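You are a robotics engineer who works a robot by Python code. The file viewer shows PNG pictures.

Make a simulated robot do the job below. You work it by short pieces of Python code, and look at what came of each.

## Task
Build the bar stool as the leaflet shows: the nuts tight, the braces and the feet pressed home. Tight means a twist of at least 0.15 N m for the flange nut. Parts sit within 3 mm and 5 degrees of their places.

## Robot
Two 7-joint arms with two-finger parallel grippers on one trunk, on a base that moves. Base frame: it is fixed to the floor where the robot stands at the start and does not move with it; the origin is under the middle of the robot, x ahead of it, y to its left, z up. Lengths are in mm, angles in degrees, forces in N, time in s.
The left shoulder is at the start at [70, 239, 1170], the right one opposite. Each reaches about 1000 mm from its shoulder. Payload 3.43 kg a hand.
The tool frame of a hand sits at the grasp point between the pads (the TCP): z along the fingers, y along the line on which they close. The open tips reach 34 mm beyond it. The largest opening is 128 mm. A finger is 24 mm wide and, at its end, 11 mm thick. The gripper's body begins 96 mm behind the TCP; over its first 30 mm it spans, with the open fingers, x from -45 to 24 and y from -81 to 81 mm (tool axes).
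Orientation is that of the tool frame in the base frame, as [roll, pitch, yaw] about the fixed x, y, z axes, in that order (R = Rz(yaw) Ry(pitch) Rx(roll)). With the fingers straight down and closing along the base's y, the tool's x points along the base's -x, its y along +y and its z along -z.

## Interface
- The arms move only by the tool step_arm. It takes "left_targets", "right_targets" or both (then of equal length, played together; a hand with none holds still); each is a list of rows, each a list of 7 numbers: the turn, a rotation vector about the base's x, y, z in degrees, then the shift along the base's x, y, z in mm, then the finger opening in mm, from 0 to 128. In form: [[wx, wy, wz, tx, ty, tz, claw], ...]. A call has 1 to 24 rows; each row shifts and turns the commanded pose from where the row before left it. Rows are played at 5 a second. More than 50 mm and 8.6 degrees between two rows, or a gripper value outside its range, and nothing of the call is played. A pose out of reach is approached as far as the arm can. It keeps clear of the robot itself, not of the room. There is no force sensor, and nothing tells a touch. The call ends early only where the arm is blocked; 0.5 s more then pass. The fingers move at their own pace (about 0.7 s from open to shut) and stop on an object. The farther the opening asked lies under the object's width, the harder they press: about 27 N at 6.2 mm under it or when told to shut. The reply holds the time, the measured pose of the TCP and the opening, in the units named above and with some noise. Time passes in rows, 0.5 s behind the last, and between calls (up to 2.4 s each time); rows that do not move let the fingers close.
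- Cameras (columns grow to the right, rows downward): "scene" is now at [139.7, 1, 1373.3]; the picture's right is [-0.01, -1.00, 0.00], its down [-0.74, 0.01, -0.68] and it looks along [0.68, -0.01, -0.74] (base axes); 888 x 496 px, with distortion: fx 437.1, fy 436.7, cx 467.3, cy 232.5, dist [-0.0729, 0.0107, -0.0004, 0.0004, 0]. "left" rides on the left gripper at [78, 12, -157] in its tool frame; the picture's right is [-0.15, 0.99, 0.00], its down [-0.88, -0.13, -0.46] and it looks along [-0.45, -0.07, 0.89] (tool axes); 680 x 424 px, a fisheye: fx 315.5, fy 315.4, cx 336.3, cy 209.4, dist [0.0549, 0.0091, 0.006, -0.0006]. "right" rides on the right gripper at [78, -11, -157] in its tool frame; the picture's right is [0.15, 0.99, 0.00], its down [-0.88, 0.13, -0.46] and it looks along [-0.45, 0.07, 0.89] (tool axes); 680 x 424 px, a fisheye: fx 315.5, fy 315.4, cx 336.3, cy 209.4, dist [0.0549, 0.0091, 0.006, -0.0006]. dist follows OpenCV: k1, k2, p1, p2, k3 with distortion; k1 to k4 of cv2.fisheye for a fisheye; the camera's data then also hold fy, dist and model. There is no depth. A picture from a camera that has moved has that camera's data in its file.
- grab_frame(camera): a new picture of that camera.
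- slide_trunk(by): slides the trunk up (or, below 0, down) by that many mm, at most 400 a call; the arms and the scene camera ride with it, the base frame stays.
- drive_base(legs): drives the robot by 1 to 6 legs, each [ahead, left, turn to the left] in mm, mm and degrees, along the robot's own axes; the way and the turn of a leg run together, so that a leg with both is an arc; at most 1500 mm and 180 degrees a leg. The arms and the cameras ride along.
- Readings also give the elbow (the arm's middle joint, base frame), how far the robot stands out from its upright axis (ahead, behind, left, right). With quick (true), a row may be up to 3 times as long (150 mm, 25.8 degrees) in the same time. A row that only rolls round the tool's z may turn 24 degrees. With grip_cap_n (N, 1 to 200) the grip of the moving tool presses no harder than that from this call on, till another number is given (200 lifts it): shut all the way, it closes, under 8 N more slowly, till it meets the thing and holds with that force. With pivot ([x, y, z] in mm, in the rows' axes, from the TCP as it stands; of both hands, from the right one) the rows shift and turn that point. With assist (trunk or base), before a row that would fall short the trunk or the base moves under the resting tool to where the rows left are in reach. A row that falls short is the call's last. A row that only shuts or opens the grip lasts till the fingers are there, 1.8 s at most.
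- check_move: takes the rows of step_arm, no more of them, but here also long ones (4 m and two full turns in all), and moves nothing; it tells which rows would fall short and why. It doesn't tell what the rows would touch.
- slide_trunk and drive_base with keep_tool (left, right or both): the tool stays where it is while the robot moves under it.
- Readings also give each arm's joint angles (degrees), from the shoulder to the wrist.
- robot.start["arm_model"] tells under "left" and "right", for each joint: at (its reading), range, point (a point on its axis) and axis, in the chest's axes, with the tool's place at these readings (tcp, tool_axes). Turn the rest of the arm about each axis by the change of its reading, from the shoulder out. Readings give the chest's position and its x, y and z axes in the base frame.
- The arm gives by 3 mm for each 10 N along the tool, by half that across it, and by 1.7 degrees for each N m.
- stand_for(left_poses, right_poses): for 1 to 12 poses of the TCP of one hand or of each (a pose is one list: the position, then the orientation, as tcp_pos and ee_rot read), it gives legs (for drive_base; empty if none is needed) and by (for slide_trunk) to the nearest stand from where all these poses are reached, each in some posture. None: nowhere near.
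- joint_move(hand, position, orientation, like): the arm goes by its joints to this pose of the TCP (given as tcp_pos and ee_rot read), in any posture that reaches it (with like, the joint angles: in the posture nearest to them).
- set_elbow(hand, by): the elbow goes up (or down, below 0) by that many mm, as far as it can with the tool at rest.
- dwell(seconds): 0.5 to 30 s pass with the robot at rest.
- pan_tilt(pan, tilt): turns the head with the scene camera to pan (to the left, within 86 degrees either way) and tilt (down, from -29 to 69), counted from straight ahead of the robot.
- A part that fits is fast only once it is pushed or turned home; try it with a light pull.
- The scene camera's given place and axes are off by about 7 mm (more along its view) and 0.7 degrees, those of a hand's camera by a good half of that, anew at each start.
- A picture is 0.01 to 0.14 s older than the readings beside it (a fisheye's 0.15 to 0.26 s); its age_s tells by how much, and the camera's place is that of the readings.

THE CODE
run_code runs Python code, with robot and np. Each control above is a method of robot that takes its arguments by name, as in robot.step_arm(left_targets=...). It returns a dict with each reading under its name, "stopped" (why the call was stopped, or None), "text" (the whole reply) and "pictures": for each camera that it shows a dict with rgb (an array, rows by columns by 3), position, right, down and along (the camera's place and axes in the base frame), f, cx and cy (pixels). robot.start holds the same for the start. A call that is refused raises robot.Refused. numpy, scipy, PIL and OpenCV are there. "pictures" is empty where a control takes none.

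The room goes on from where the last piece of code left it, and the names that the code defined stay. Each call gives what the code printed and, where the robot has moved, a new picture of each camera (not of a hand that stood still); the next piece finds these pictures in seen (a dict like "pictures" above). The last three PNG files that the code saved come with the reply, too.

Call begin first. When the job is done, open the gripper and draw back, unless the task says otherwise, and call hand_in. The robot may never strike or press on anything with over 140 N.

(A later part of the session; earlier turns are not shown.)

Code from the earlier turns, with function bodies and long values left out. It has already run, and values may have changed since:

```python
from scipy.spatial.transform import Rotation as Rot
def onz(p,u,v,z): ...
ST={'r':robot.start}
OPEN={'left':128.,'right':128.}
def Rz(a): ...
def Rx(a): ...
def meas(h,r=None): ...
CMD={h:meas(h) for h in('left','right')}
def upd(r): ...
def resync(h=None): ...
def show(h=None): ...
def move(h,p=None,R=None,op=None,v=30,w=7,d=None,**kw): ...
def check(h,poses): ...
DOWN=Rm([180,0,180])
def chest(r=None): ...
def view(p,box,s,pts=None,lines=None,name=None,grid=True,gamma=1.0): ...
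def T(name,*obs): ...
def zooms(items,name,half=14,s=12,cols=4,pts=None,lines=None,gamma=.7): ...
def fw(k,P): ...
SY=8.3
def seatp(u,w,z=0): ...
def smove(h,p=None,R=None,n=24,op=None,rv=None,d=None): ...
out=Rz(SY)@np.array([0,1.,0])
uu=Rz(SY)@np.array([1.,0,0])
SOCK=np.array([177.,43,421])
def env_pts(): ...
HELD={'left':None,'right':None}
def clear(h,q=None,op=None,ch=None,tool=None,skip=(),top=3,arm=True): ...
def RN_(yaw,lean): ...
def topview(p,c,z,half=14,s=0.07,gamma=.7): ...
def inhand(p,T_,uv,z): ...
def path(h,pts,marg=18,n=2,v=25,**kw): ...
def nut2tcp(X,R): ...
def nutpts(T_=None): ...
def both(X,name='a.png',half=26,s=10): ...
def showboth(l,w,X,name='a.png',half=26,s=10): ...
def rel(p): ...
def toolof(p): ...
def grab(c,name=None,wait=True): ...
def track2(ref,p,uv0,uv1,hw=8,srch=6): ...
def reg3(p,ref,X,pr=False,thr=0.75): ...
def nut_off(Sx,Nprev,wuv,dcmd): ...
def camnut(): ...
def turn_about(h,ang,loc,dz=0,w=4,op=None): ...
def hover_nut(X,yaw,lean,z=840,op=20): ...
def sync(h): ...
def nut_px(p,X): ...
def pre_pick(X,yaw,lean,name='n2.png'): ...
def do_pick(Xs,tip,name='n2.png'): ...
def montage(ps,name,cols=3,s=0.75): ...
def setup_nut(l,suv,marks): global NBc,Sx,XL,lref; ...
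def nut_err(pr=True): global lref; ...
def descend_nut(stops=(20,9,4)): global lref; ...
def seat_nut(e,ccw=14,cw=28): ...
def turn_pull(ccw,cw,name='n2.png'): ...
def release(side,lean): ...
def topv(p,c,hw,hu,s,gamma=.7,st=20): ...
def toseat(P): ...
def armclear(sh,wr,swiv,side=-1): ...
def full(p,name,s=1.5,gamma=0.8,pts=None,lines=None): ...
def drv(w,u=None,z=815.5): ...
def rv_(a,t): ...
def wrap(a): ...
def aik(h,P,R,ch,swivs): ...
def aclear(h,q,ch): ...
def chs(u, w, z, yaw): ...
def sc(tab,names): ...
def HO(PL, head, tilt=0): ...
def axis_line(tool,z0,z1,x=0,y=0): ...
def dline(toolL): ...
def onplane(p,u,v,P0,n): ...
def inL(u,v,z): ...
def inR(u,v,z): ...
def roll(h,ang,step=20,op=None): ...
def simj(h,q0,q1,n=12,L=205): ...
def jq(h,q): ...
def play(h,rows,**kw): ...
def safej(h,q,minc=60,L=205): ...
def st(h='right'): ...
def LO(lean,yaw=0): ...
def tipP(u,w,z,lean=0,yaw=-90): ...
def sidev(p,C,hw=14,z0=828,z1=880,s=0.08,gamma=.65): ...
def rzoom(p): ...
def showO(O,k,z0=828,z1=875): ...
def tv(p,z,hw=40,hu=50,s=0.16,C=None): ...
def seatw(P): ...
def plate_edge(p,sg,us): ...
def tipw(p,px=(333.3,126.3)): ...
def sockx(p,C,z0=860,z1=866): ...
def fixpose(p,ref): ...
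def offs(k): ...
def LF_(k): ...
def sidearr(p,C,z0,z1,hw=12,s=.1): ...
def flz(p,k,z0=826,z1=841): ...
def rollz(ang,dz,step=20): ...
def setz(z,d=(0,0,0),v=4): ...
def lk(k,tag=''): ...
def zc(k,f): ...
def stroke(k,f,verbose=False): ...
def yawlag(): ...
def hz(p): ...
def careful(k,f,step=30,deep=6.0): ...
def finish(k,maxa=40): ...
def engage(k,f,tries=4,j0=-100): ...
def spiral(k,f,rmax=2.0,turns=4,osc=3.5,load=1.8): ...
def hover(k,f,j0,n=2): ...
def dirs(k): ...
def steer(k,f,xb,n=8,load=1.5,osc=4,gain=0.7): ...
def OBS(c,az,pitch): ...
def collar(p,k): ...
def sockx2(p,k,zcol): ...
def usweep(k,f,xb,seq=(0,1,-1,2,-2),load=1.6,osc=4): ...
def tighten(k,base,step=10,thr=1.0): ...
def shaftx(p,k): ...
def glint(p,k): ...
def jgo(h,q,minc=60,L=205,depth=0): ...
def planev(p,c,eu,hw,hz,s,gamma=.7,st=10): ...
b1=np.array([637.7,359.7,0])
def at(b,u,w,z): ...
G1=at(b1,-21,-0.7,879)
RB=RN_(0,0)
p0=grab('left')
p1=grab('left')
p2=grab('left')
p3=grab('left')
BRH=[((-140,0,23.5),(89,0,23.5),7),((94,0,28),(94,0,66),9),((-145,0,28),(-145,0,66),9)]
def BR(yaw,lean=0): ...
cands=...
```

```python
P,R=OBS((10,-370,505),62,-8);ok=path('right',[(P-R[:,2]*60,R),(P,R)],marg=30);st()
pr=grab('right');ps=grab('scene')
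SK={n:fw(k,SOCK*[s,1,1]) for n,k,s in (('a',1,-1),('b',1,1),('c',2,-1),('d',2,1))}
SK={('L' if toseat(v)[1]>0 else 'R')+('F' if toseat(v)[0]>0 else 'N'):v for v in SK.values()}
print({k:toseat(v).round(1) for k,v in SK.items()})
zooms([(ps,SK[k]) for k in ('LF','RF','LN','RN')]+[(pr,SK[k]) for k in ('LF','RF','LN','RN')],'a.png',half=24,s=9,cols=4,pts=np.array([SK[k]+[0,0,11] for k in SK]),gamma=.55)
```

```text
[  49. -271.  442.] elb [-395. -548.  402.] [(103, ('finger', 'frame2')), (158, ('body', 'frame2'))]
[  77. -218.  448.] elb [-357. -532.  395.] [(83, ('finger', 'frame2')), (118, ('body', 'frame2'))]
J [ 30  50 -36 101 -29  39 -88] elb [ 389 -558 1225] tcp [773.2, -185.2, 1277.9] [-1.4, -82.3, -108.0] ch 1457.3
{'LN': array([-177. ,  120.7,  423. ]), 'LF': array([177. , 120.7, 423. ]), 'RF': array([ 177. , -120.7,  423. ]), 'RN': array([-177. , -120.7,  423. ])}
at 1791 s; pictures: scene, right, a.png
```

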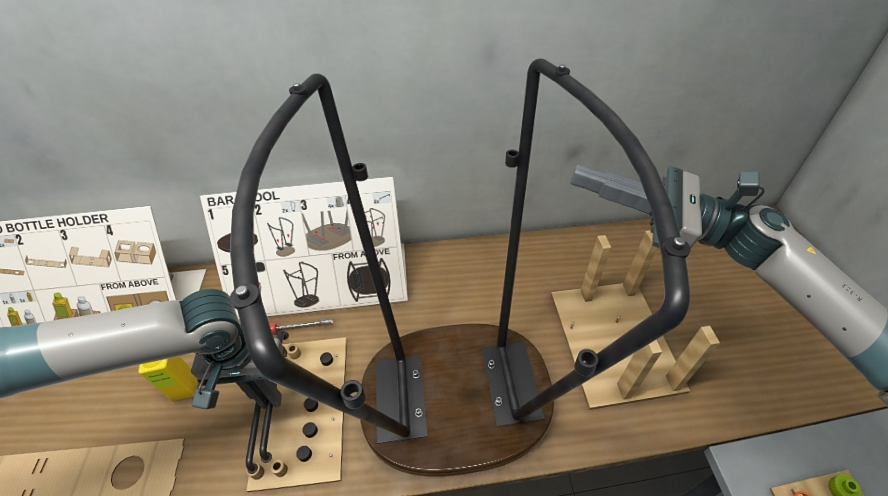

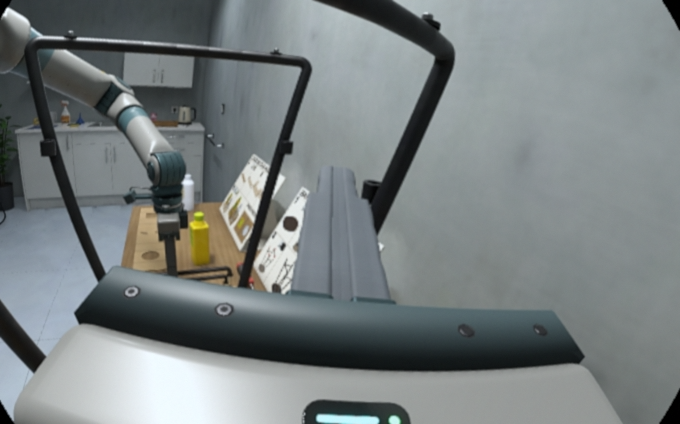

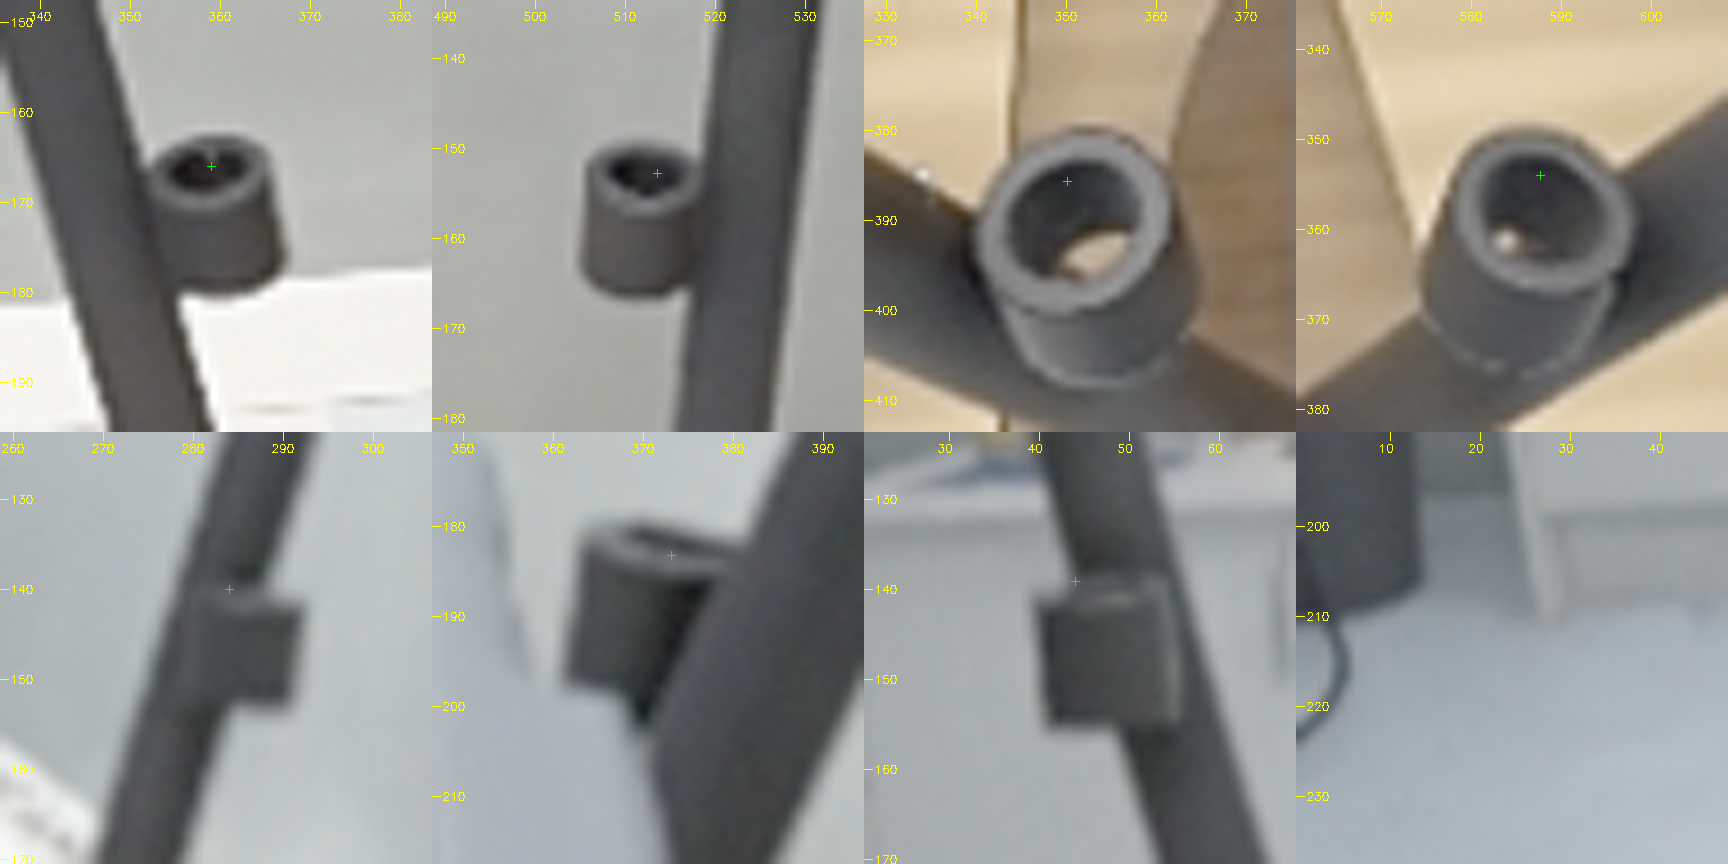

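```python
ST_={}
ST_['LF']=T('LF',(ps,358.7,166.5),(pr,286,140.5));ST_['RF']=T('RF',(ps,511.8,153.2),(pr,372.5,182.6));ST_['LN']=T('LN',(ps,350.7,389.8),(pr,47,139.8))
ST_['RN']=onz(ps,587.8,357.8,ST_['LN'][2])
print({k:toseat(v).round(1) for k,v in ST_.items()})
pts=[(seatp(0,360,300),BR(0)),(seatp(0,370,500),BR(0)),(seatp(10,340,675),BR(0)),(seatp(20,200,680),BR(0)),(seatp(25,40,675),BR(0)),(seatp(30,25,560),BR(0))]
r=check('left',pts+[(seatp(30,25,560),BR(-90)),(seatp(120,25,525),BR(-90)),(seatp(177,25,515),BR(-90))])
ok=path('left',pts[:3],marg=25,n=3);st('left')
```

```text
LF [ 826.3  166.1 1262.6] [[0.0, -0.8], [-0.5, 0.5]]
RF [ 858.7  -71.5 1263.7] [[0.0, -0.3], [-0.4, 0.4]]
LN [ 473.5  115.2 1261.3] [[-1.5, -3.2], [-2.1, 1.4]]
{'LF': array([180.1, 121.6, 432.3]), 'RF': array([ 177.8, -118.2,  433.4]), 'LN': array([-176.4,  122.2,  431. ]), 'RN': array([-179.7, -120.6,  431. ])}
every row is in reach
[ -2. 358. 300.] elb [-184.  644.  564.] [(91, ('wrist', 'frame1')), (102, ('fore', 'frame1'))]
[ -2. 369. 499.] elb [-174.  643.  632.] [(92, ('body', 'frame1')), (132, ('finger', 'frame1'))]
[ 10. 339. 673.] elb [-164.  600.  778.] [(129, ('held', 'frame1')), (130, ('finger', 'frame1'))]
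J [ 127   59  -92  109  119 -111   63] elb [ 417  589 1608] tcp [626.2, 356.5, 1503.2] [179.9, 0.0, -172.0] ch 1455.9
at 1801 s; pictures: scene, left
```

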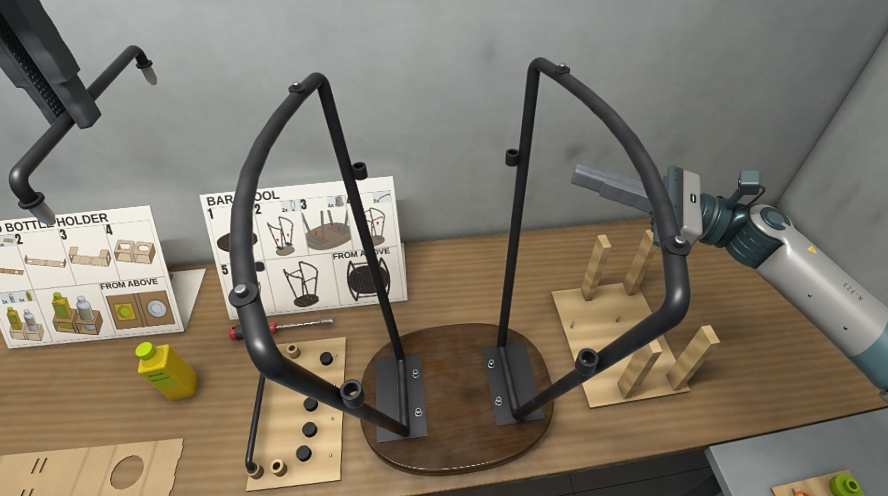

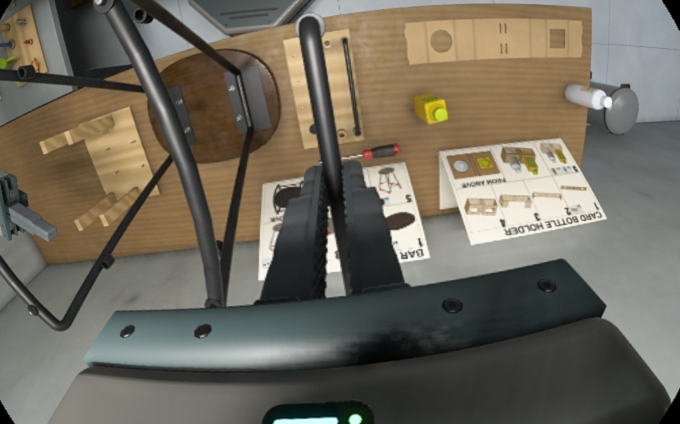

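```python
r=upd(robot.set_elbow(hand='left',by=90));st('left')
ok=path('left',[(seatp(-15,280,690),BR(0)),(seatp(-15,120,690),BR(0)),(seatp(0,35,680),BR(0)),(seatp(20,25,560),BR(0))],marg=22,n=3);st('left')
ps=grab('scene');pr=grab('right')
```

```text
J [ 154   53 -130  109  126  -94   52] elb [ 358  568 1698] tcp [623.5, 355.4, 1501.8] [179.9, 0.0, -172.0] ch 1456.3
[-18. 279. 687.] elb [-203.  566.  879.] [(85, ('held', 'frame1')), (96, ('finger', 'frame1'))]
[-17. 117. 689.] elb [-149.  433.  930.] [(71, ('held', 'frame1')), (105, ('finger', 'frame1'))]
[ -2.  33. 679.] elb [-122.  356.  939.] [(130, ('held', 'frame1')), (156, ('upper', 'frame1'))]
[ 18.  23. 558.] elb [-81. 338. 897.] [(95, ('held', 'frame1')), (134, ('body', 'frame1'))]
J [ 132   18 -119  105  127  -70   78] elb [ 536  342 1728] tcp [680.0, 45.5, 1388.1] [179.9, 0.0, -172.0] ch 1456.7
at 1814 s; pictures: scene, left
```

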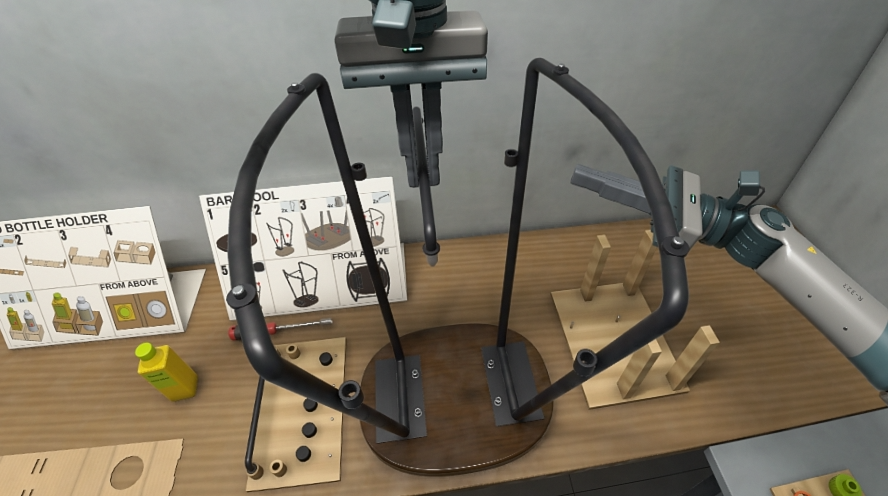

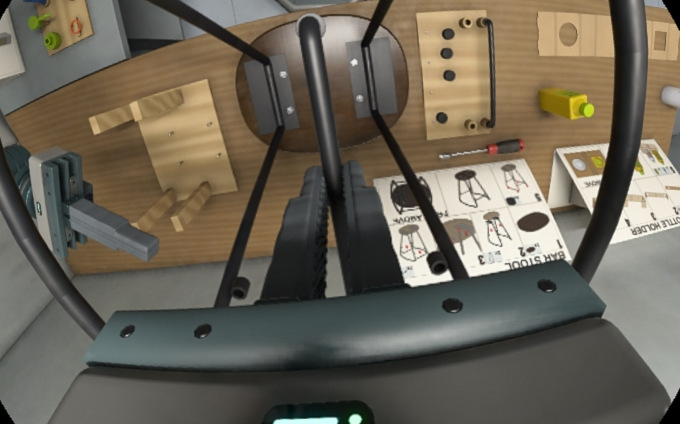

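```python
ok=path('left',[(seatp(30,25,560),BR(-90)),(seatp(110,25,535),BR(-90))],marg=22,n=3);st('left')
ps=grab('scene');pr=grab('right');pl=grab('left');TLb=meas('left')
def tl_(x,y,z,t=None):
    t=t or meas('left');return t[0]+t[1]@np.array([x,y,z],float)
E=[tl_(94,0,60),tl_(-145,0,60)]
zooms([(ps,E[0]),(ps,E[1]),(pr,E[0]),(pr,E[1])],'a.png',half=30,s=8,cols=4,pts=np.array([tl_(x,0,z) for x in (94,-145) for z in (23.5,48,72)]),gamma=.6)
```

```text
[ 29.  23. 560.] elb [-39. 355. 825.] [(70, ('held', 'frame2')), (74, ('held', 'frame1'))]
[109.  22. 534.] elb [-20. 339. 797.] [(56, ('held', 'frame1')), (57, ('held', 'frame2'))]
J [ 116   20 -106   90  114  -83  -16] elb [ 597  353 1627] tcp [770.5, 57.1, 1364.6] [179.9, 0.0, 98.2] ch 1454.7
at 1823 s; pictures: scene, left, a.png
```

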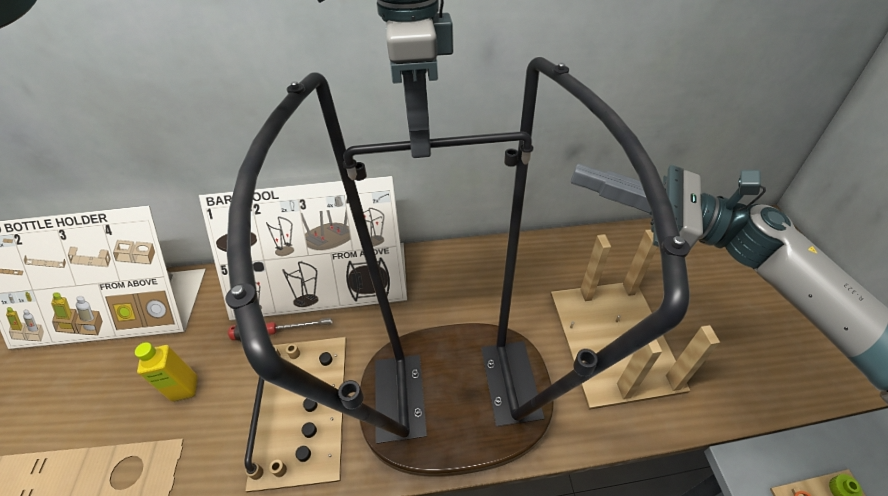

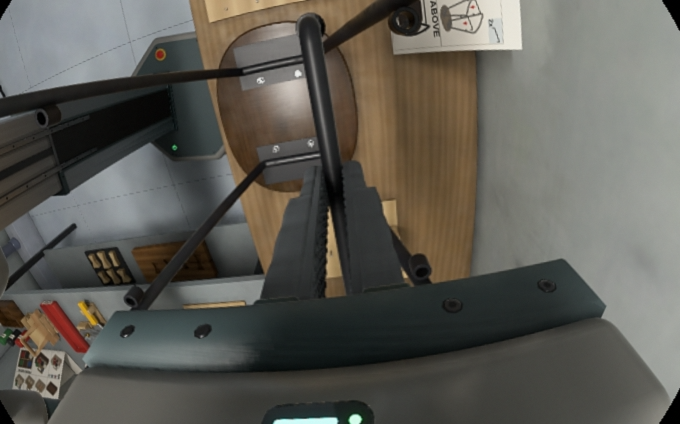

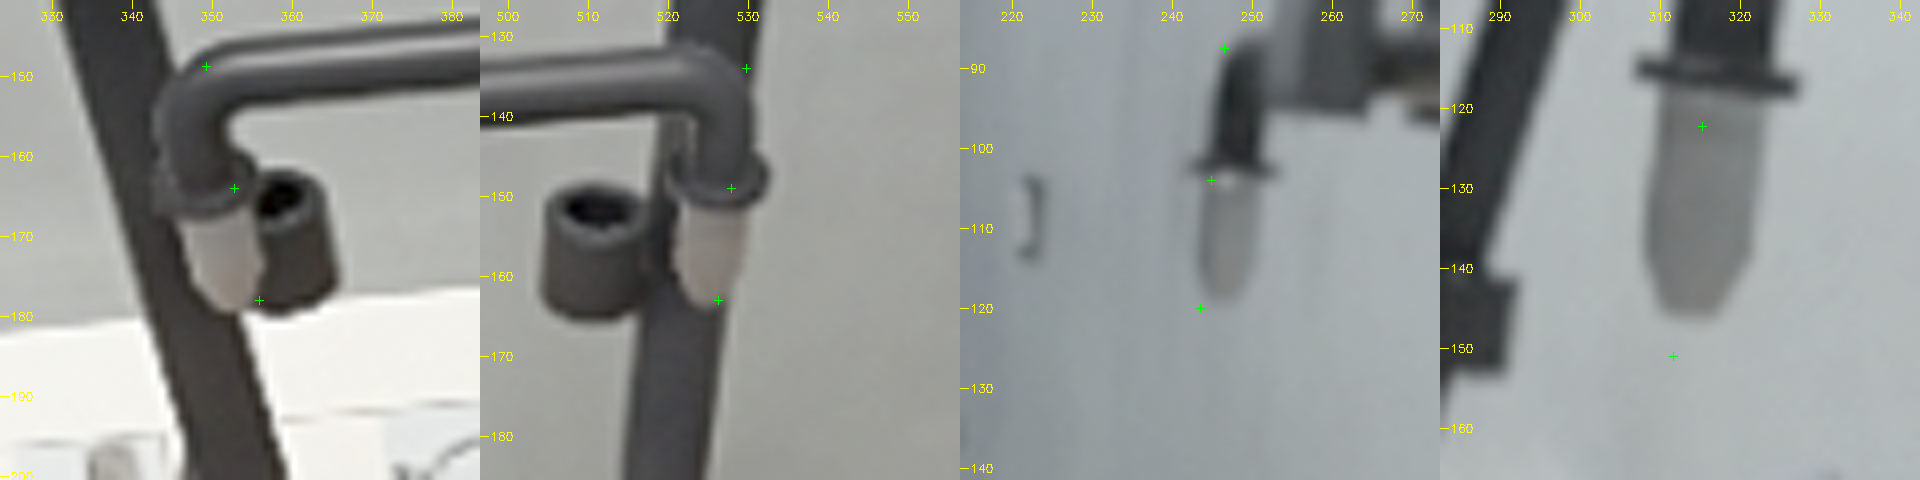

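```python
cL=T('colL',(ps,349.3,163.3),(pr,247.6,102.4));tL=T('tipL',(ps,352.6,177.5),(pr,246.2,119));cR=T('colR',(ps,526.4,147.6),(pr,317,116.2));tR=T('tipR',(ps,524.6,162),(pr,313.3,146.2))
for n_,v in dict(cL=cL,tL=tL,cR=cR,tR=tR).items(): print(n_,toseat(v).round(1),((v-TLb[0])@TLb[1]).round(1))
zooms([(ps,ST_['LF']),(ps,ST_['RF']),(pr,ST_['LF']),(pr,ST_['RF']),(pl,ST_['LF']),(pl,ST_['RF'])],'a.png',half=20,s=8,cols=6,pts=np.array([ST_['LF'],ST_['RF']]),gamma=.55)
```

```text
colL [ 759.9  155.1 1318.1] [[-0.0, -1.4], [-0.9, 0.9]]
tipL [ 760.3  155.4 1293.2] [[-0.1, -1.1], [-0.7, 0.7]]
colR [ 791.5  -84.2 1320.7] [[0.1, -1.0], [-1.2, 1.3]]
tipR [ 791.8  -84.  1295.7] [[0.1, -0.9], [-1.1, 1.1]]
cL [112.8 120.4 487.8] [98.6  3.8 46.8]
tL [113.2 120.5 462.9] [98.8  4.2 71.7]
cR [ 109.5 -121.   490.4] [-142.8    0.9   44.2]
tR [ 109.8 -120.8  465.4] [-142.6    1.3   69.2]
at 1823 s; pictures: a.png
```

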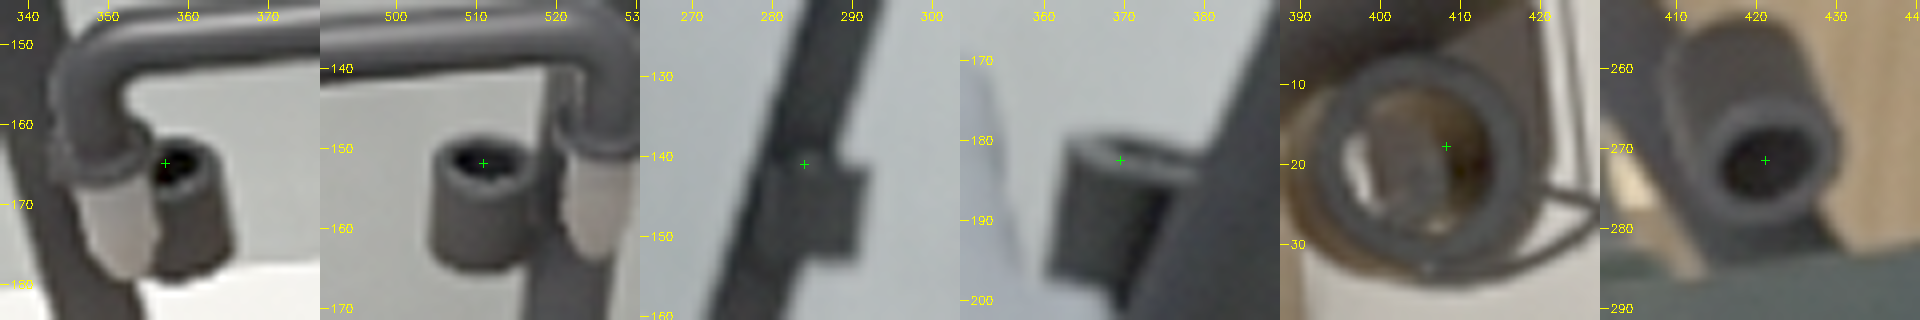

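```python
P,R=CMD['left'];Rn=Rz(0.25)@Rot.from_rotvec(uu*np.radians(0.3)).as_matrix()@R
move('left',P+uu*67.3+out*1.8+[0,0,-10],Rn,v=12);move('left',d=[0,0,-17],v=6);show('left')
def look3(keys,name='a.png',pts=None):
    global ps,pr,pl
    ps=grab('scene');pr=grab('right');pl=grab('left')
    it=[(ps,ST_[k]+[0,0,8]) for k in keys]+[(pr,ST_[k]+[0,0,8]) for k in keys]+[(pl,ST_[keys[0]])]
    zooms(it,name,half=22,s=9,cols=5,gamma=.55,pts=pts)
look3(['LF','RF'])
```

```text
left [836.6, 67.9, 1338.3] [179.7, -0.6, 98.7] op 11.0 J [110.6, 16.4, -106.9, 76.7, 111.1, -84.7, -25.0] elb [614.0, 330.4, 1597.3]
t 1826.2 chest [155.9, -0.6, 1457.7] base [148.6, -0.5, 0.0] stopped None
at 1828 s; pictures: scene, left, a.png
```

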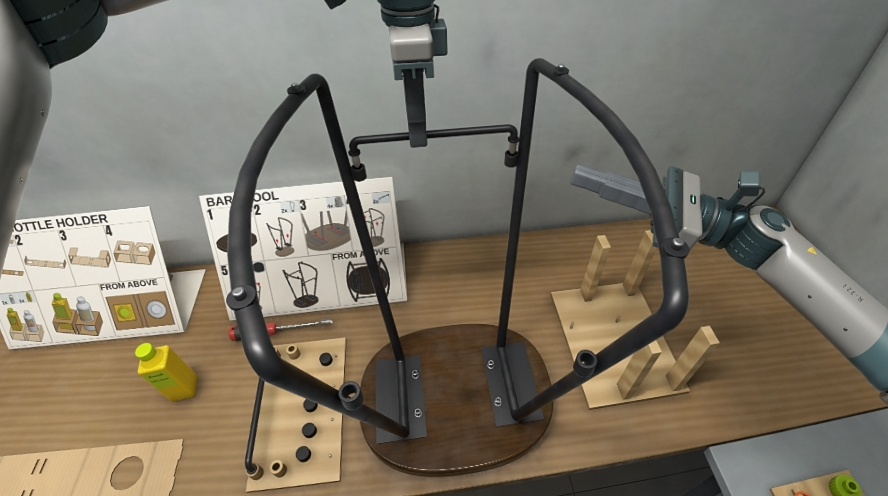

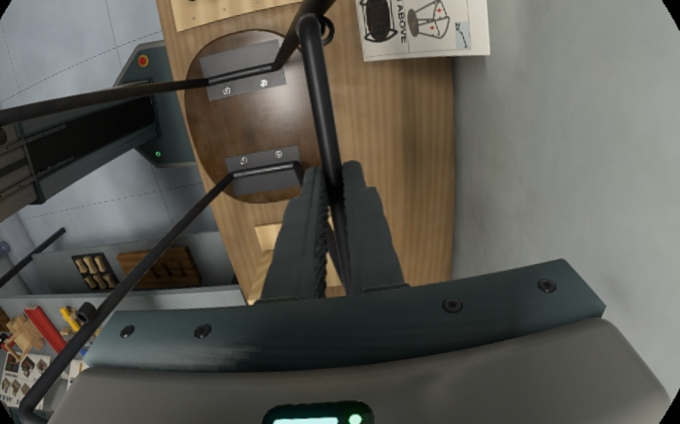

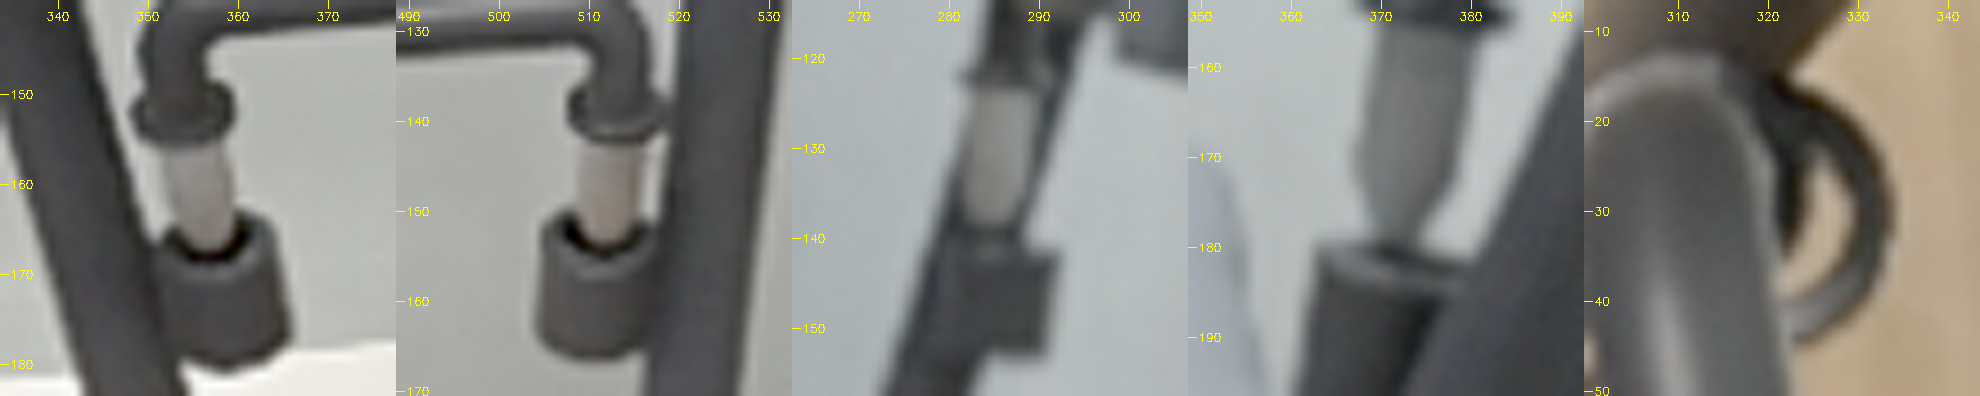

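```python
import inspect
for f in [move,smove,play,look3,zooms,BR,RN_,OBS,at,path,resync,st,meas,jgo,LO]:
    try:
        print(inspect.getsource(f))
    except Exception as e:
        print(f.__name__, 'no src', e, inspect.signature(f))
print(CMD, OPEN)
look3(['LF','RF'])
```

```text
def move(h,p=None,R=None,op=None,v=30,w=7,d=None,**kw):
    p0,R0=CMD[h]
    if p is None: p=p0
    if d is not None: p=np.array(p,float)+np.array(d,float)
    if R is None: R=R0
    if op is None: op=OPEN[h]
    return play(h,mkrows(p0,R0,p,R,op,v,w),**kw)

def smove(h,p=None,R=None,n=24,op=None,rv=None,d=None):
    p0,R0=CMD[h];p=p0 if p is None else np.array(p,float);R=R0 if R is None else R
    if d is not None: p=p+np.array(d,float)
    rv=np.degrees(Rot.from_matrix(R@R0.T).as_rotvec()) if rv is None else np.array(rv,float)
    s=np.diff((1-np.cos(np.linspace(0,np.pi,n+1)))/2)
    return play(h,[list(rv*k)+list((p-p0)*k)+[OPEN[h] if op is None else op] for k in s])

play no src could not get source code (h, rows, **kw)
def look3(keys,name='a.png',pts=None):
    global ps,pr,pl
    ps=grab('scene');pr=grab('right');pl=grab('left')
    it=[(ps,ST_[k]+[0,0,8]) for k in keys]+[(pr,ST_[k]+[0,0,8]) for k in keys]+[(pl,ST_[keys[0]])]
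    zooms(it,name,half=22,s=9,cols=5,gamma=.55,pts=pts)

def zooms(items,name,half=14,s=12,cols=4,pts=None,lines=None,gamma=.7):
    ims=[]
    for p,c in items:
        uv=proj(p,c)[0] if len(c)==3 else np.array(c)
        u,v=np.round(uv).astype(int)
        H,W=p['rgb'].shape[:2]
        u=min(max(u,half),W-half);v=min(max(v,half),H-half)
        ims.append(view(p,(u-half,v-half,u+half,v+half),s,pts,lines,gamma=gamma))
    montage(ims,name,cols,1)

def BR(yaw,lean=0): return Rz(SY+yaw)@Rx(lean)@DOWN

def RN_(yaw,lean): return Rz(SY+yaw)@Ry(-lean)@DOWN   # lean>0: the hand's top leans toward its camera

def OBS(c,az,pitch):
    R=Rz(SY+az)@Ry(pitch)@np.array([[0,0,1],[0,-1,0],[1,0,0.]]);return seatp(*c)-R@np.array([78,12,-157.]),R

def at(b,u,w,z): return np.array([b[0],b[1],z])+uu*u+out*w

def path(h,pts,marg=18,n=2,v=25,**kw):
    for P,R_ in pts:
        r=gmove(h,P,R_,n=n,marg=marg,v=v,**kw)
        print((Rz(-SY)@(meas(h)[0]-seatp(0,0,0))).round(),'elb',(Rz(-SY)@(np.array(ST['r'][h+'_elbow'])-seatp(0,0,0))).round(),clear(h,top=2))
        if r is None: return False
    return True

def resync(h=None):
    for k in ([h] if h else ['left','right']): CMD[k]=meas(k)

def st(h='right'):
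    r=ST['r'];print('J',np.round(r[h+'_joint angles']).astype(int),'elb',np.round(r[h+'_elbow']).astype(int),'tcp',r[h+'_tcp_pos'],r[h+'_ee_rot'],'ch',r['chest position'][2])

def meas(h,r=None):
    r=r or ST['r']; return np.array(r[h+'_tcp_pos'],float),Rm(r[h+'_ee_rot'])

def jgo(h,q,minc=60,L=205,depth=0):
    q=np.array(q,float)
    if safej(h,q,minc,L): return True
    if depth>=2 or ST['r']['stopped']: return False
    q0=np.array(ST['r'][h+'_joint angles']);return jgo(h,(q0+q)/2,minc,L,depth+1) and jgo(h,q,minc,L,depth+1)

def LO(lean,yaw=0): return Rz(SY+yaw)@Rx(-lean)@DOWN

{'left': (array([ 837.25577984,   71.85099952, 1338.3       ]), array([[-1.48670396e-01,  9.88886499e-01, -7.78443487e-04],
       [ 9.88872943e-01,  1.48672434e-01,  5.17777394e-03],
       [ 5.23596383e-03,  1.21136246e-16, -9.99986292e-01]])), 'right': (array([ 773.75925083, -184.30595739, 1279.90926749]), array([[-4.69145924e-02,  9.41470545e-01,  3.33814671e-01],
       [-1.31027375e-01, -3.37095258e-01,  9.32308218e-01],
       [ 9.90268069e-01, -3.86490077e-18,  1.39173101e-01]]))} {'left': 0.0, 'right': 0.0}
at 1829 s; pictures: scene, a.png
```

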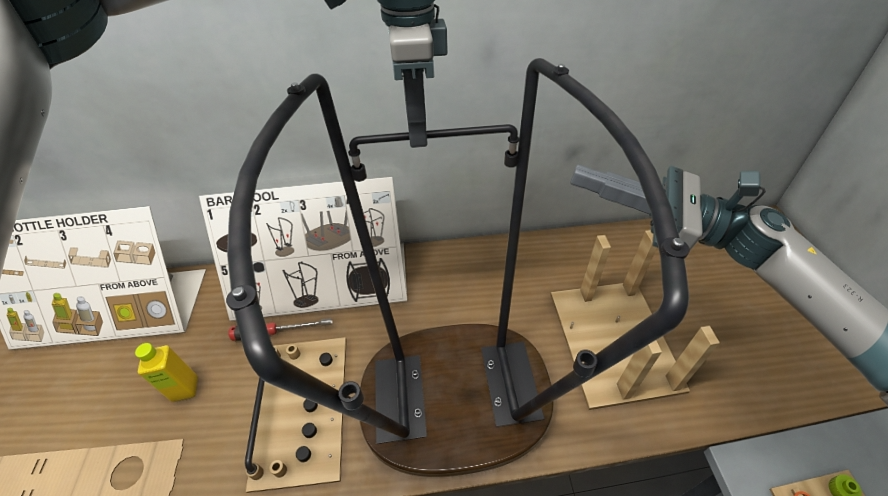

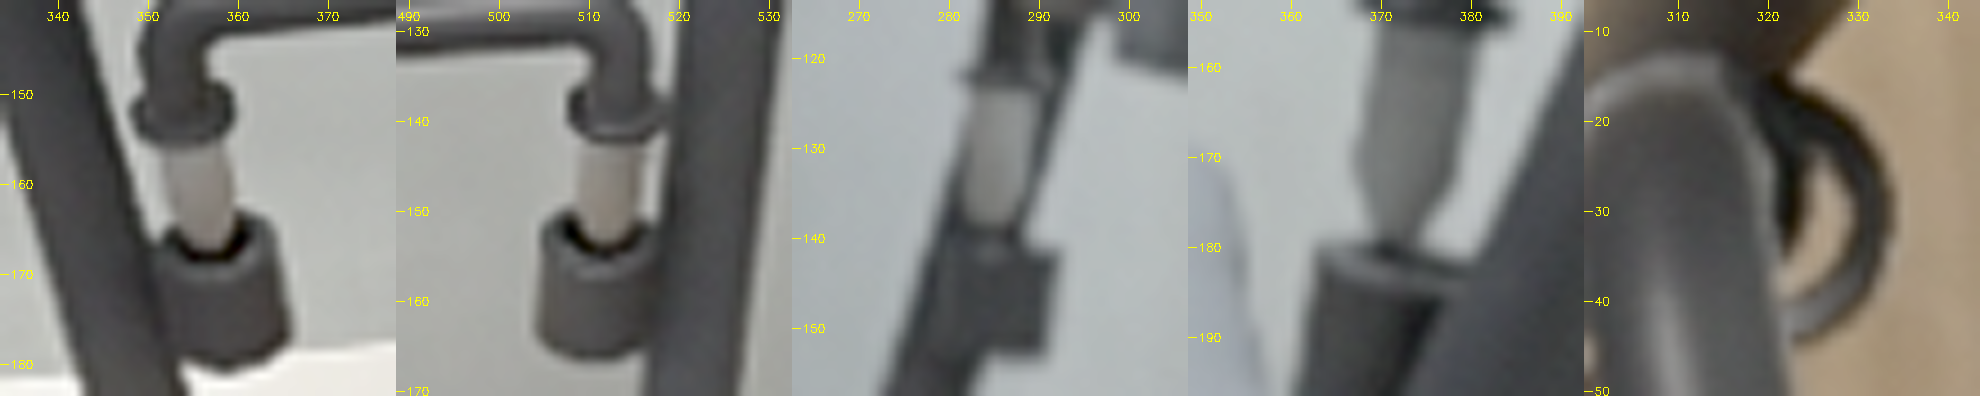

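```python
smove('left',d=uu*1.0,n=3)
r=smove('left',d=[0,0,-10],n=8)
st('left');print(CMD['left'][0])
look3(['LF','RF'])
```

```text
J [ 110   16 -107   77  110  -84  -25] elb [ 621  333 1590] tcp [838.9, 68.9, 1327.7] [179.7, -0.6, 98.7] ch 1457.7
[ 838.24530563   71.99535572 1328.3       ]
at 1834 s; pictures: scene, left, a.png
```

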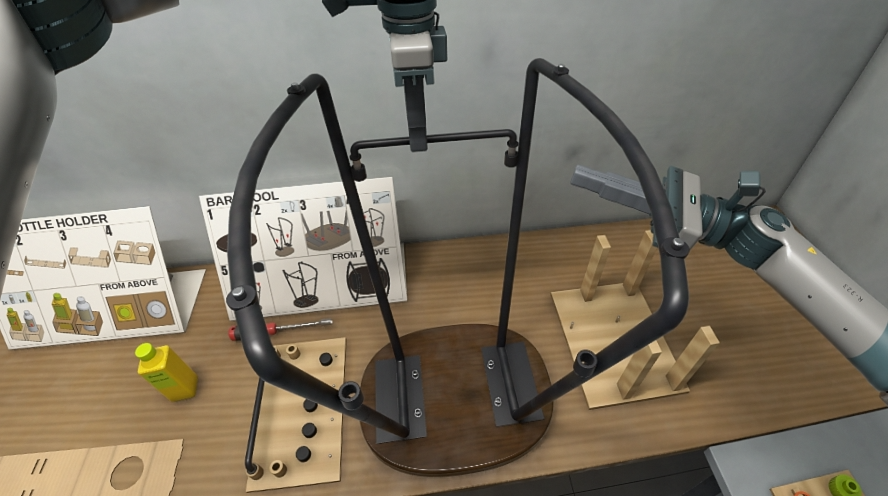

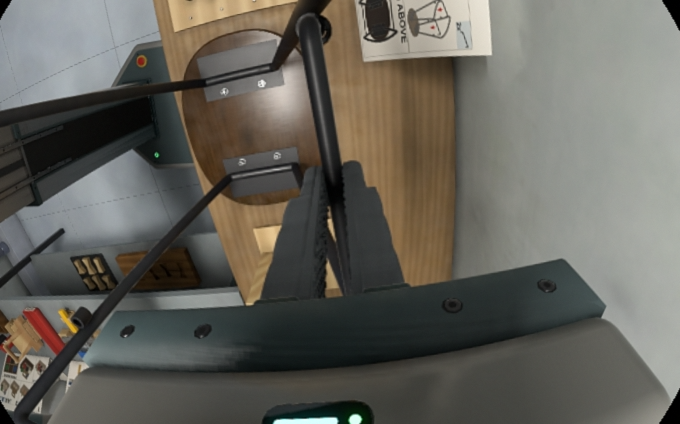

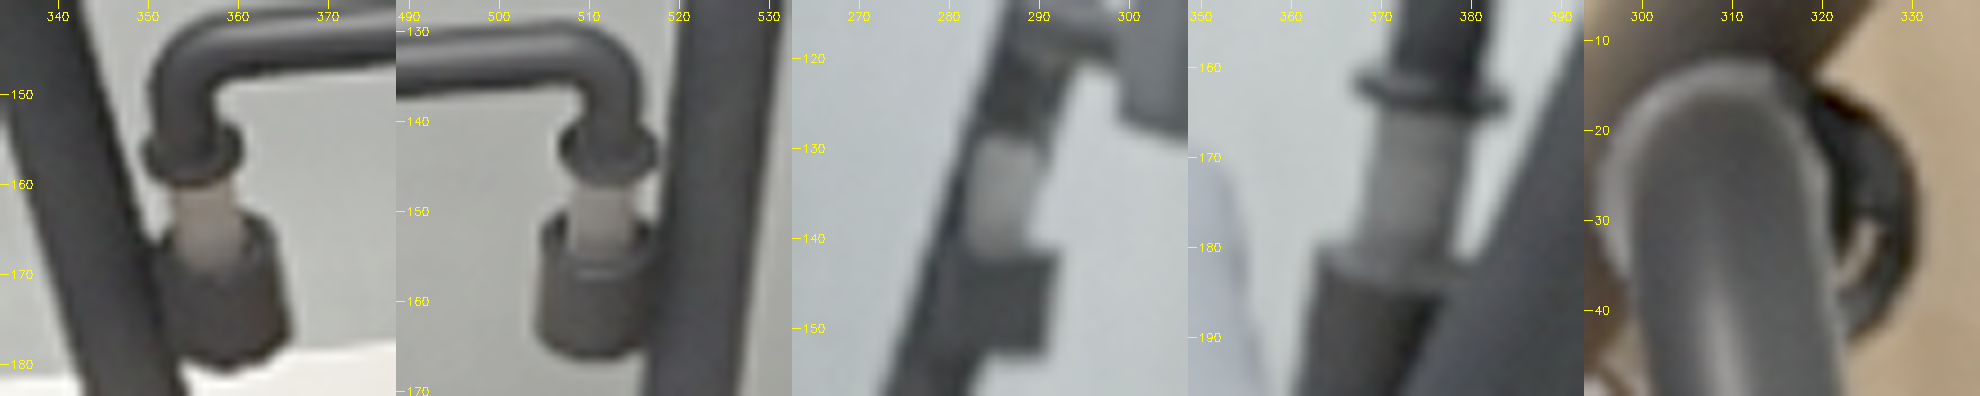

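```python
for i in range(4):
    r=smove('left',d=[0,0,-4],n=4)
    print(i,(meas('left')[0]-CMD['left'][0]).round(1),ST['r']['left_ee_rot'],r['stopped'])
look3(['LF','RF'])
```

```text
0 [ 0.1 -1.6  0.2] [179.9, -0.2, 98.5] None
1 [ 0.6 -2.5 -0.1] [-179.9, -0.2, 98.5] None
2 [ 0.2 -2.1 -0.1] [-180.0, -0.2, 98.5] None
3 [-1.6 -2.3  1.1] [-180.0, -0.1, 98.5] None
at 1839 s; pictures: scene, left, a.png
```

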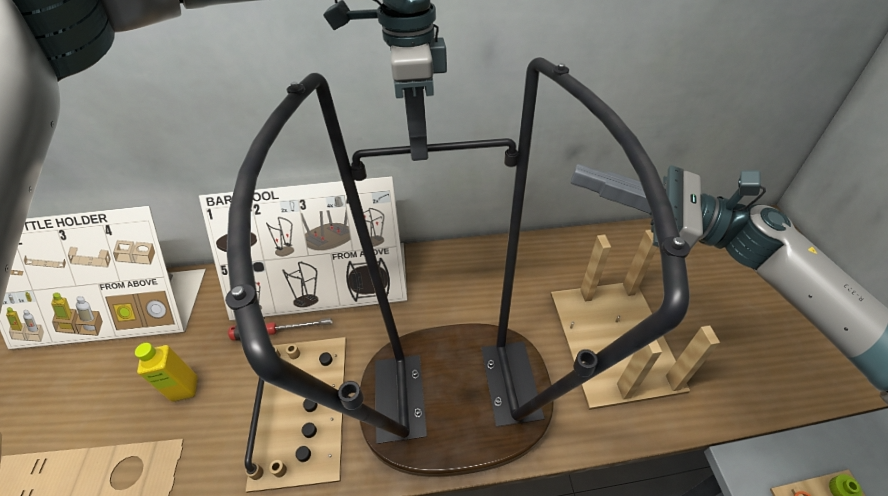

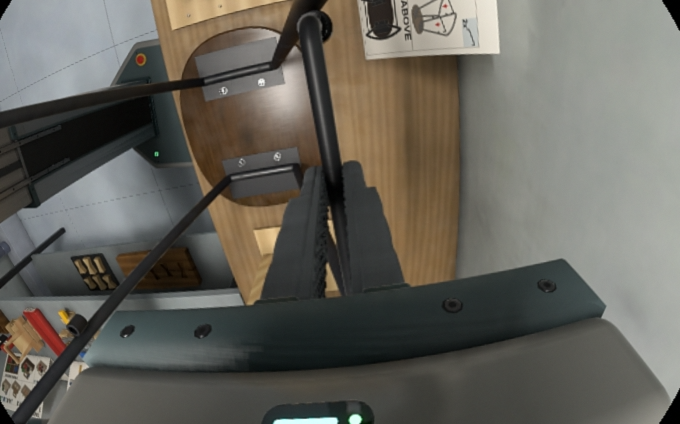

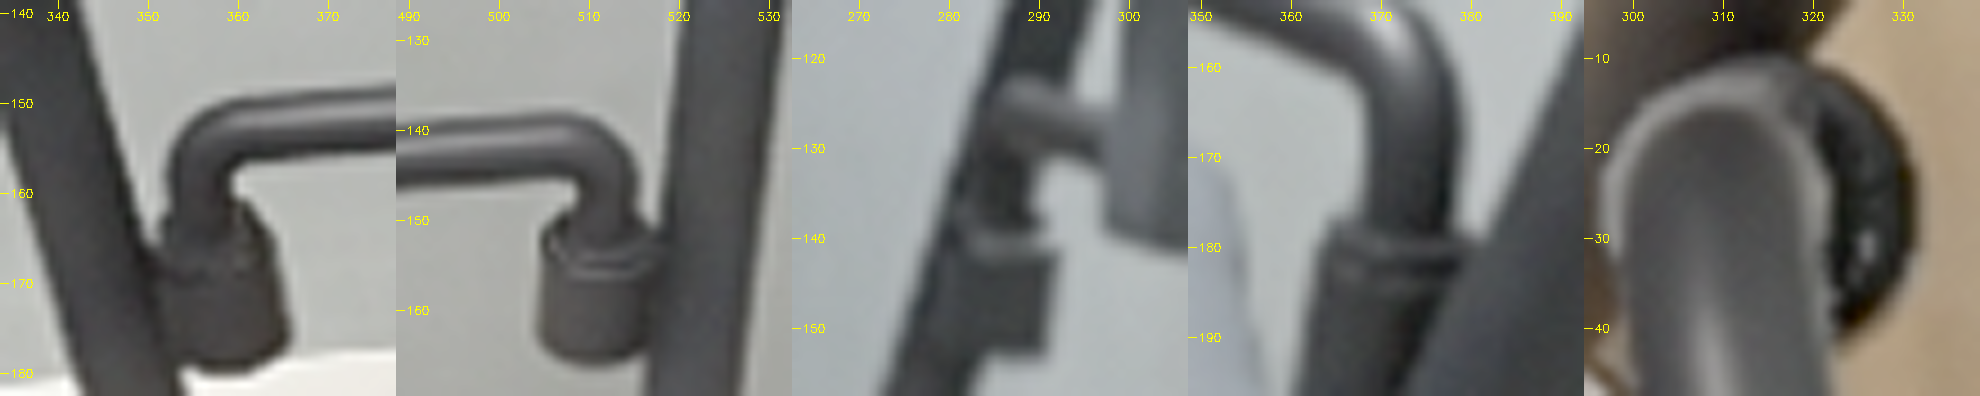

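```python
for i in range(3):
    r=smove('left',d=[0,0,-3],n=4)
    print(i,(meas('left')[0]-CMD['left'][0]).round(1),ST['r']['left_ee_rot'],r['stopped'])
look3(['LF','RF'])
```

```text
0 [-0.9 -0.9  1.2] [-179.8, 0.1, 98.5] None
1 [-0.7 -1.   4.1] [179.9, 0.2, 98.4] None
2 [-0.7 -1.   7. ] [179.6, 0.1, 98.5] None
at 1844 s; pictures: scene, a.png
```

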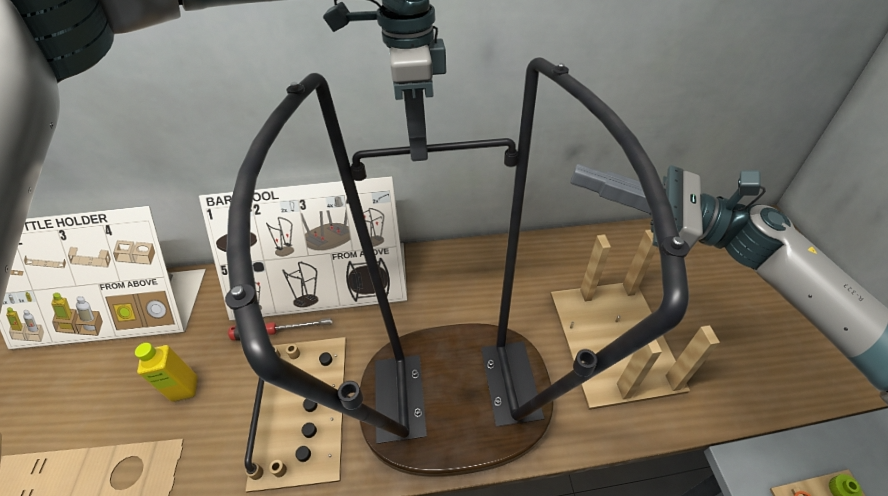

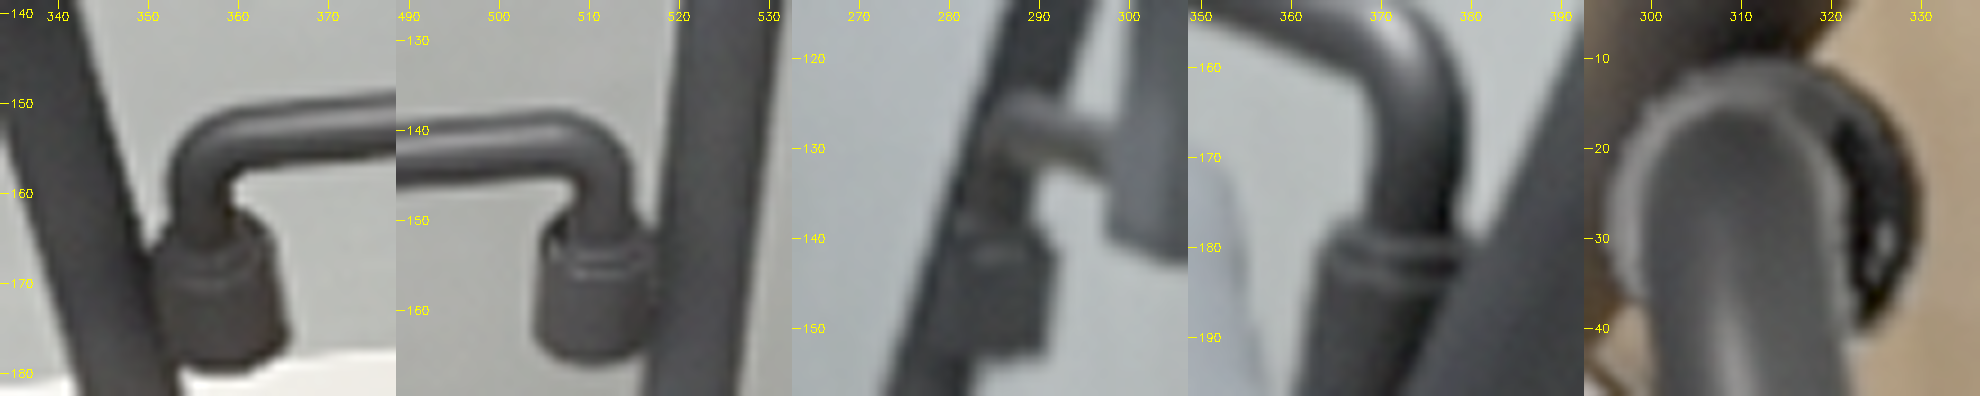

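```python
for i in range(2):
    r=smove('left',d=[0,0,-3.5],n=4)
    print(i,(meas('left')[0]-CMD['left'][0]).round(1),meas('left')[0],ST['r']['left_ee_rot'],r['stopped'])
look3(['LF','RF'],name='a.png')
r=smove('left',d=[0,0,13],n=8)
print('eased',(meas('left')[0]-CMD['left'][0]).round(1),meas('left')[0],ST['r']['left_ee_rot'],r['stopped'])
look3(['LF','RF'],name='b.png')
```

```text
0 [ 1.7 -1.6  9.6] [ 839.9   70.4 1309.4] [179.4, 0.2, 98.6] None
1 [ 0.9 -2.5 10.5] [ 839.1   69.5 1306.8] [179.3, 0.1, 98.7] None
eased [ 1.1 -2.5 -2.6] [ 839.3   69.5 1306.7] [179.9, 0.0, 98.6] None
at 1851 s; pictures: scene, a.png, b.png
```

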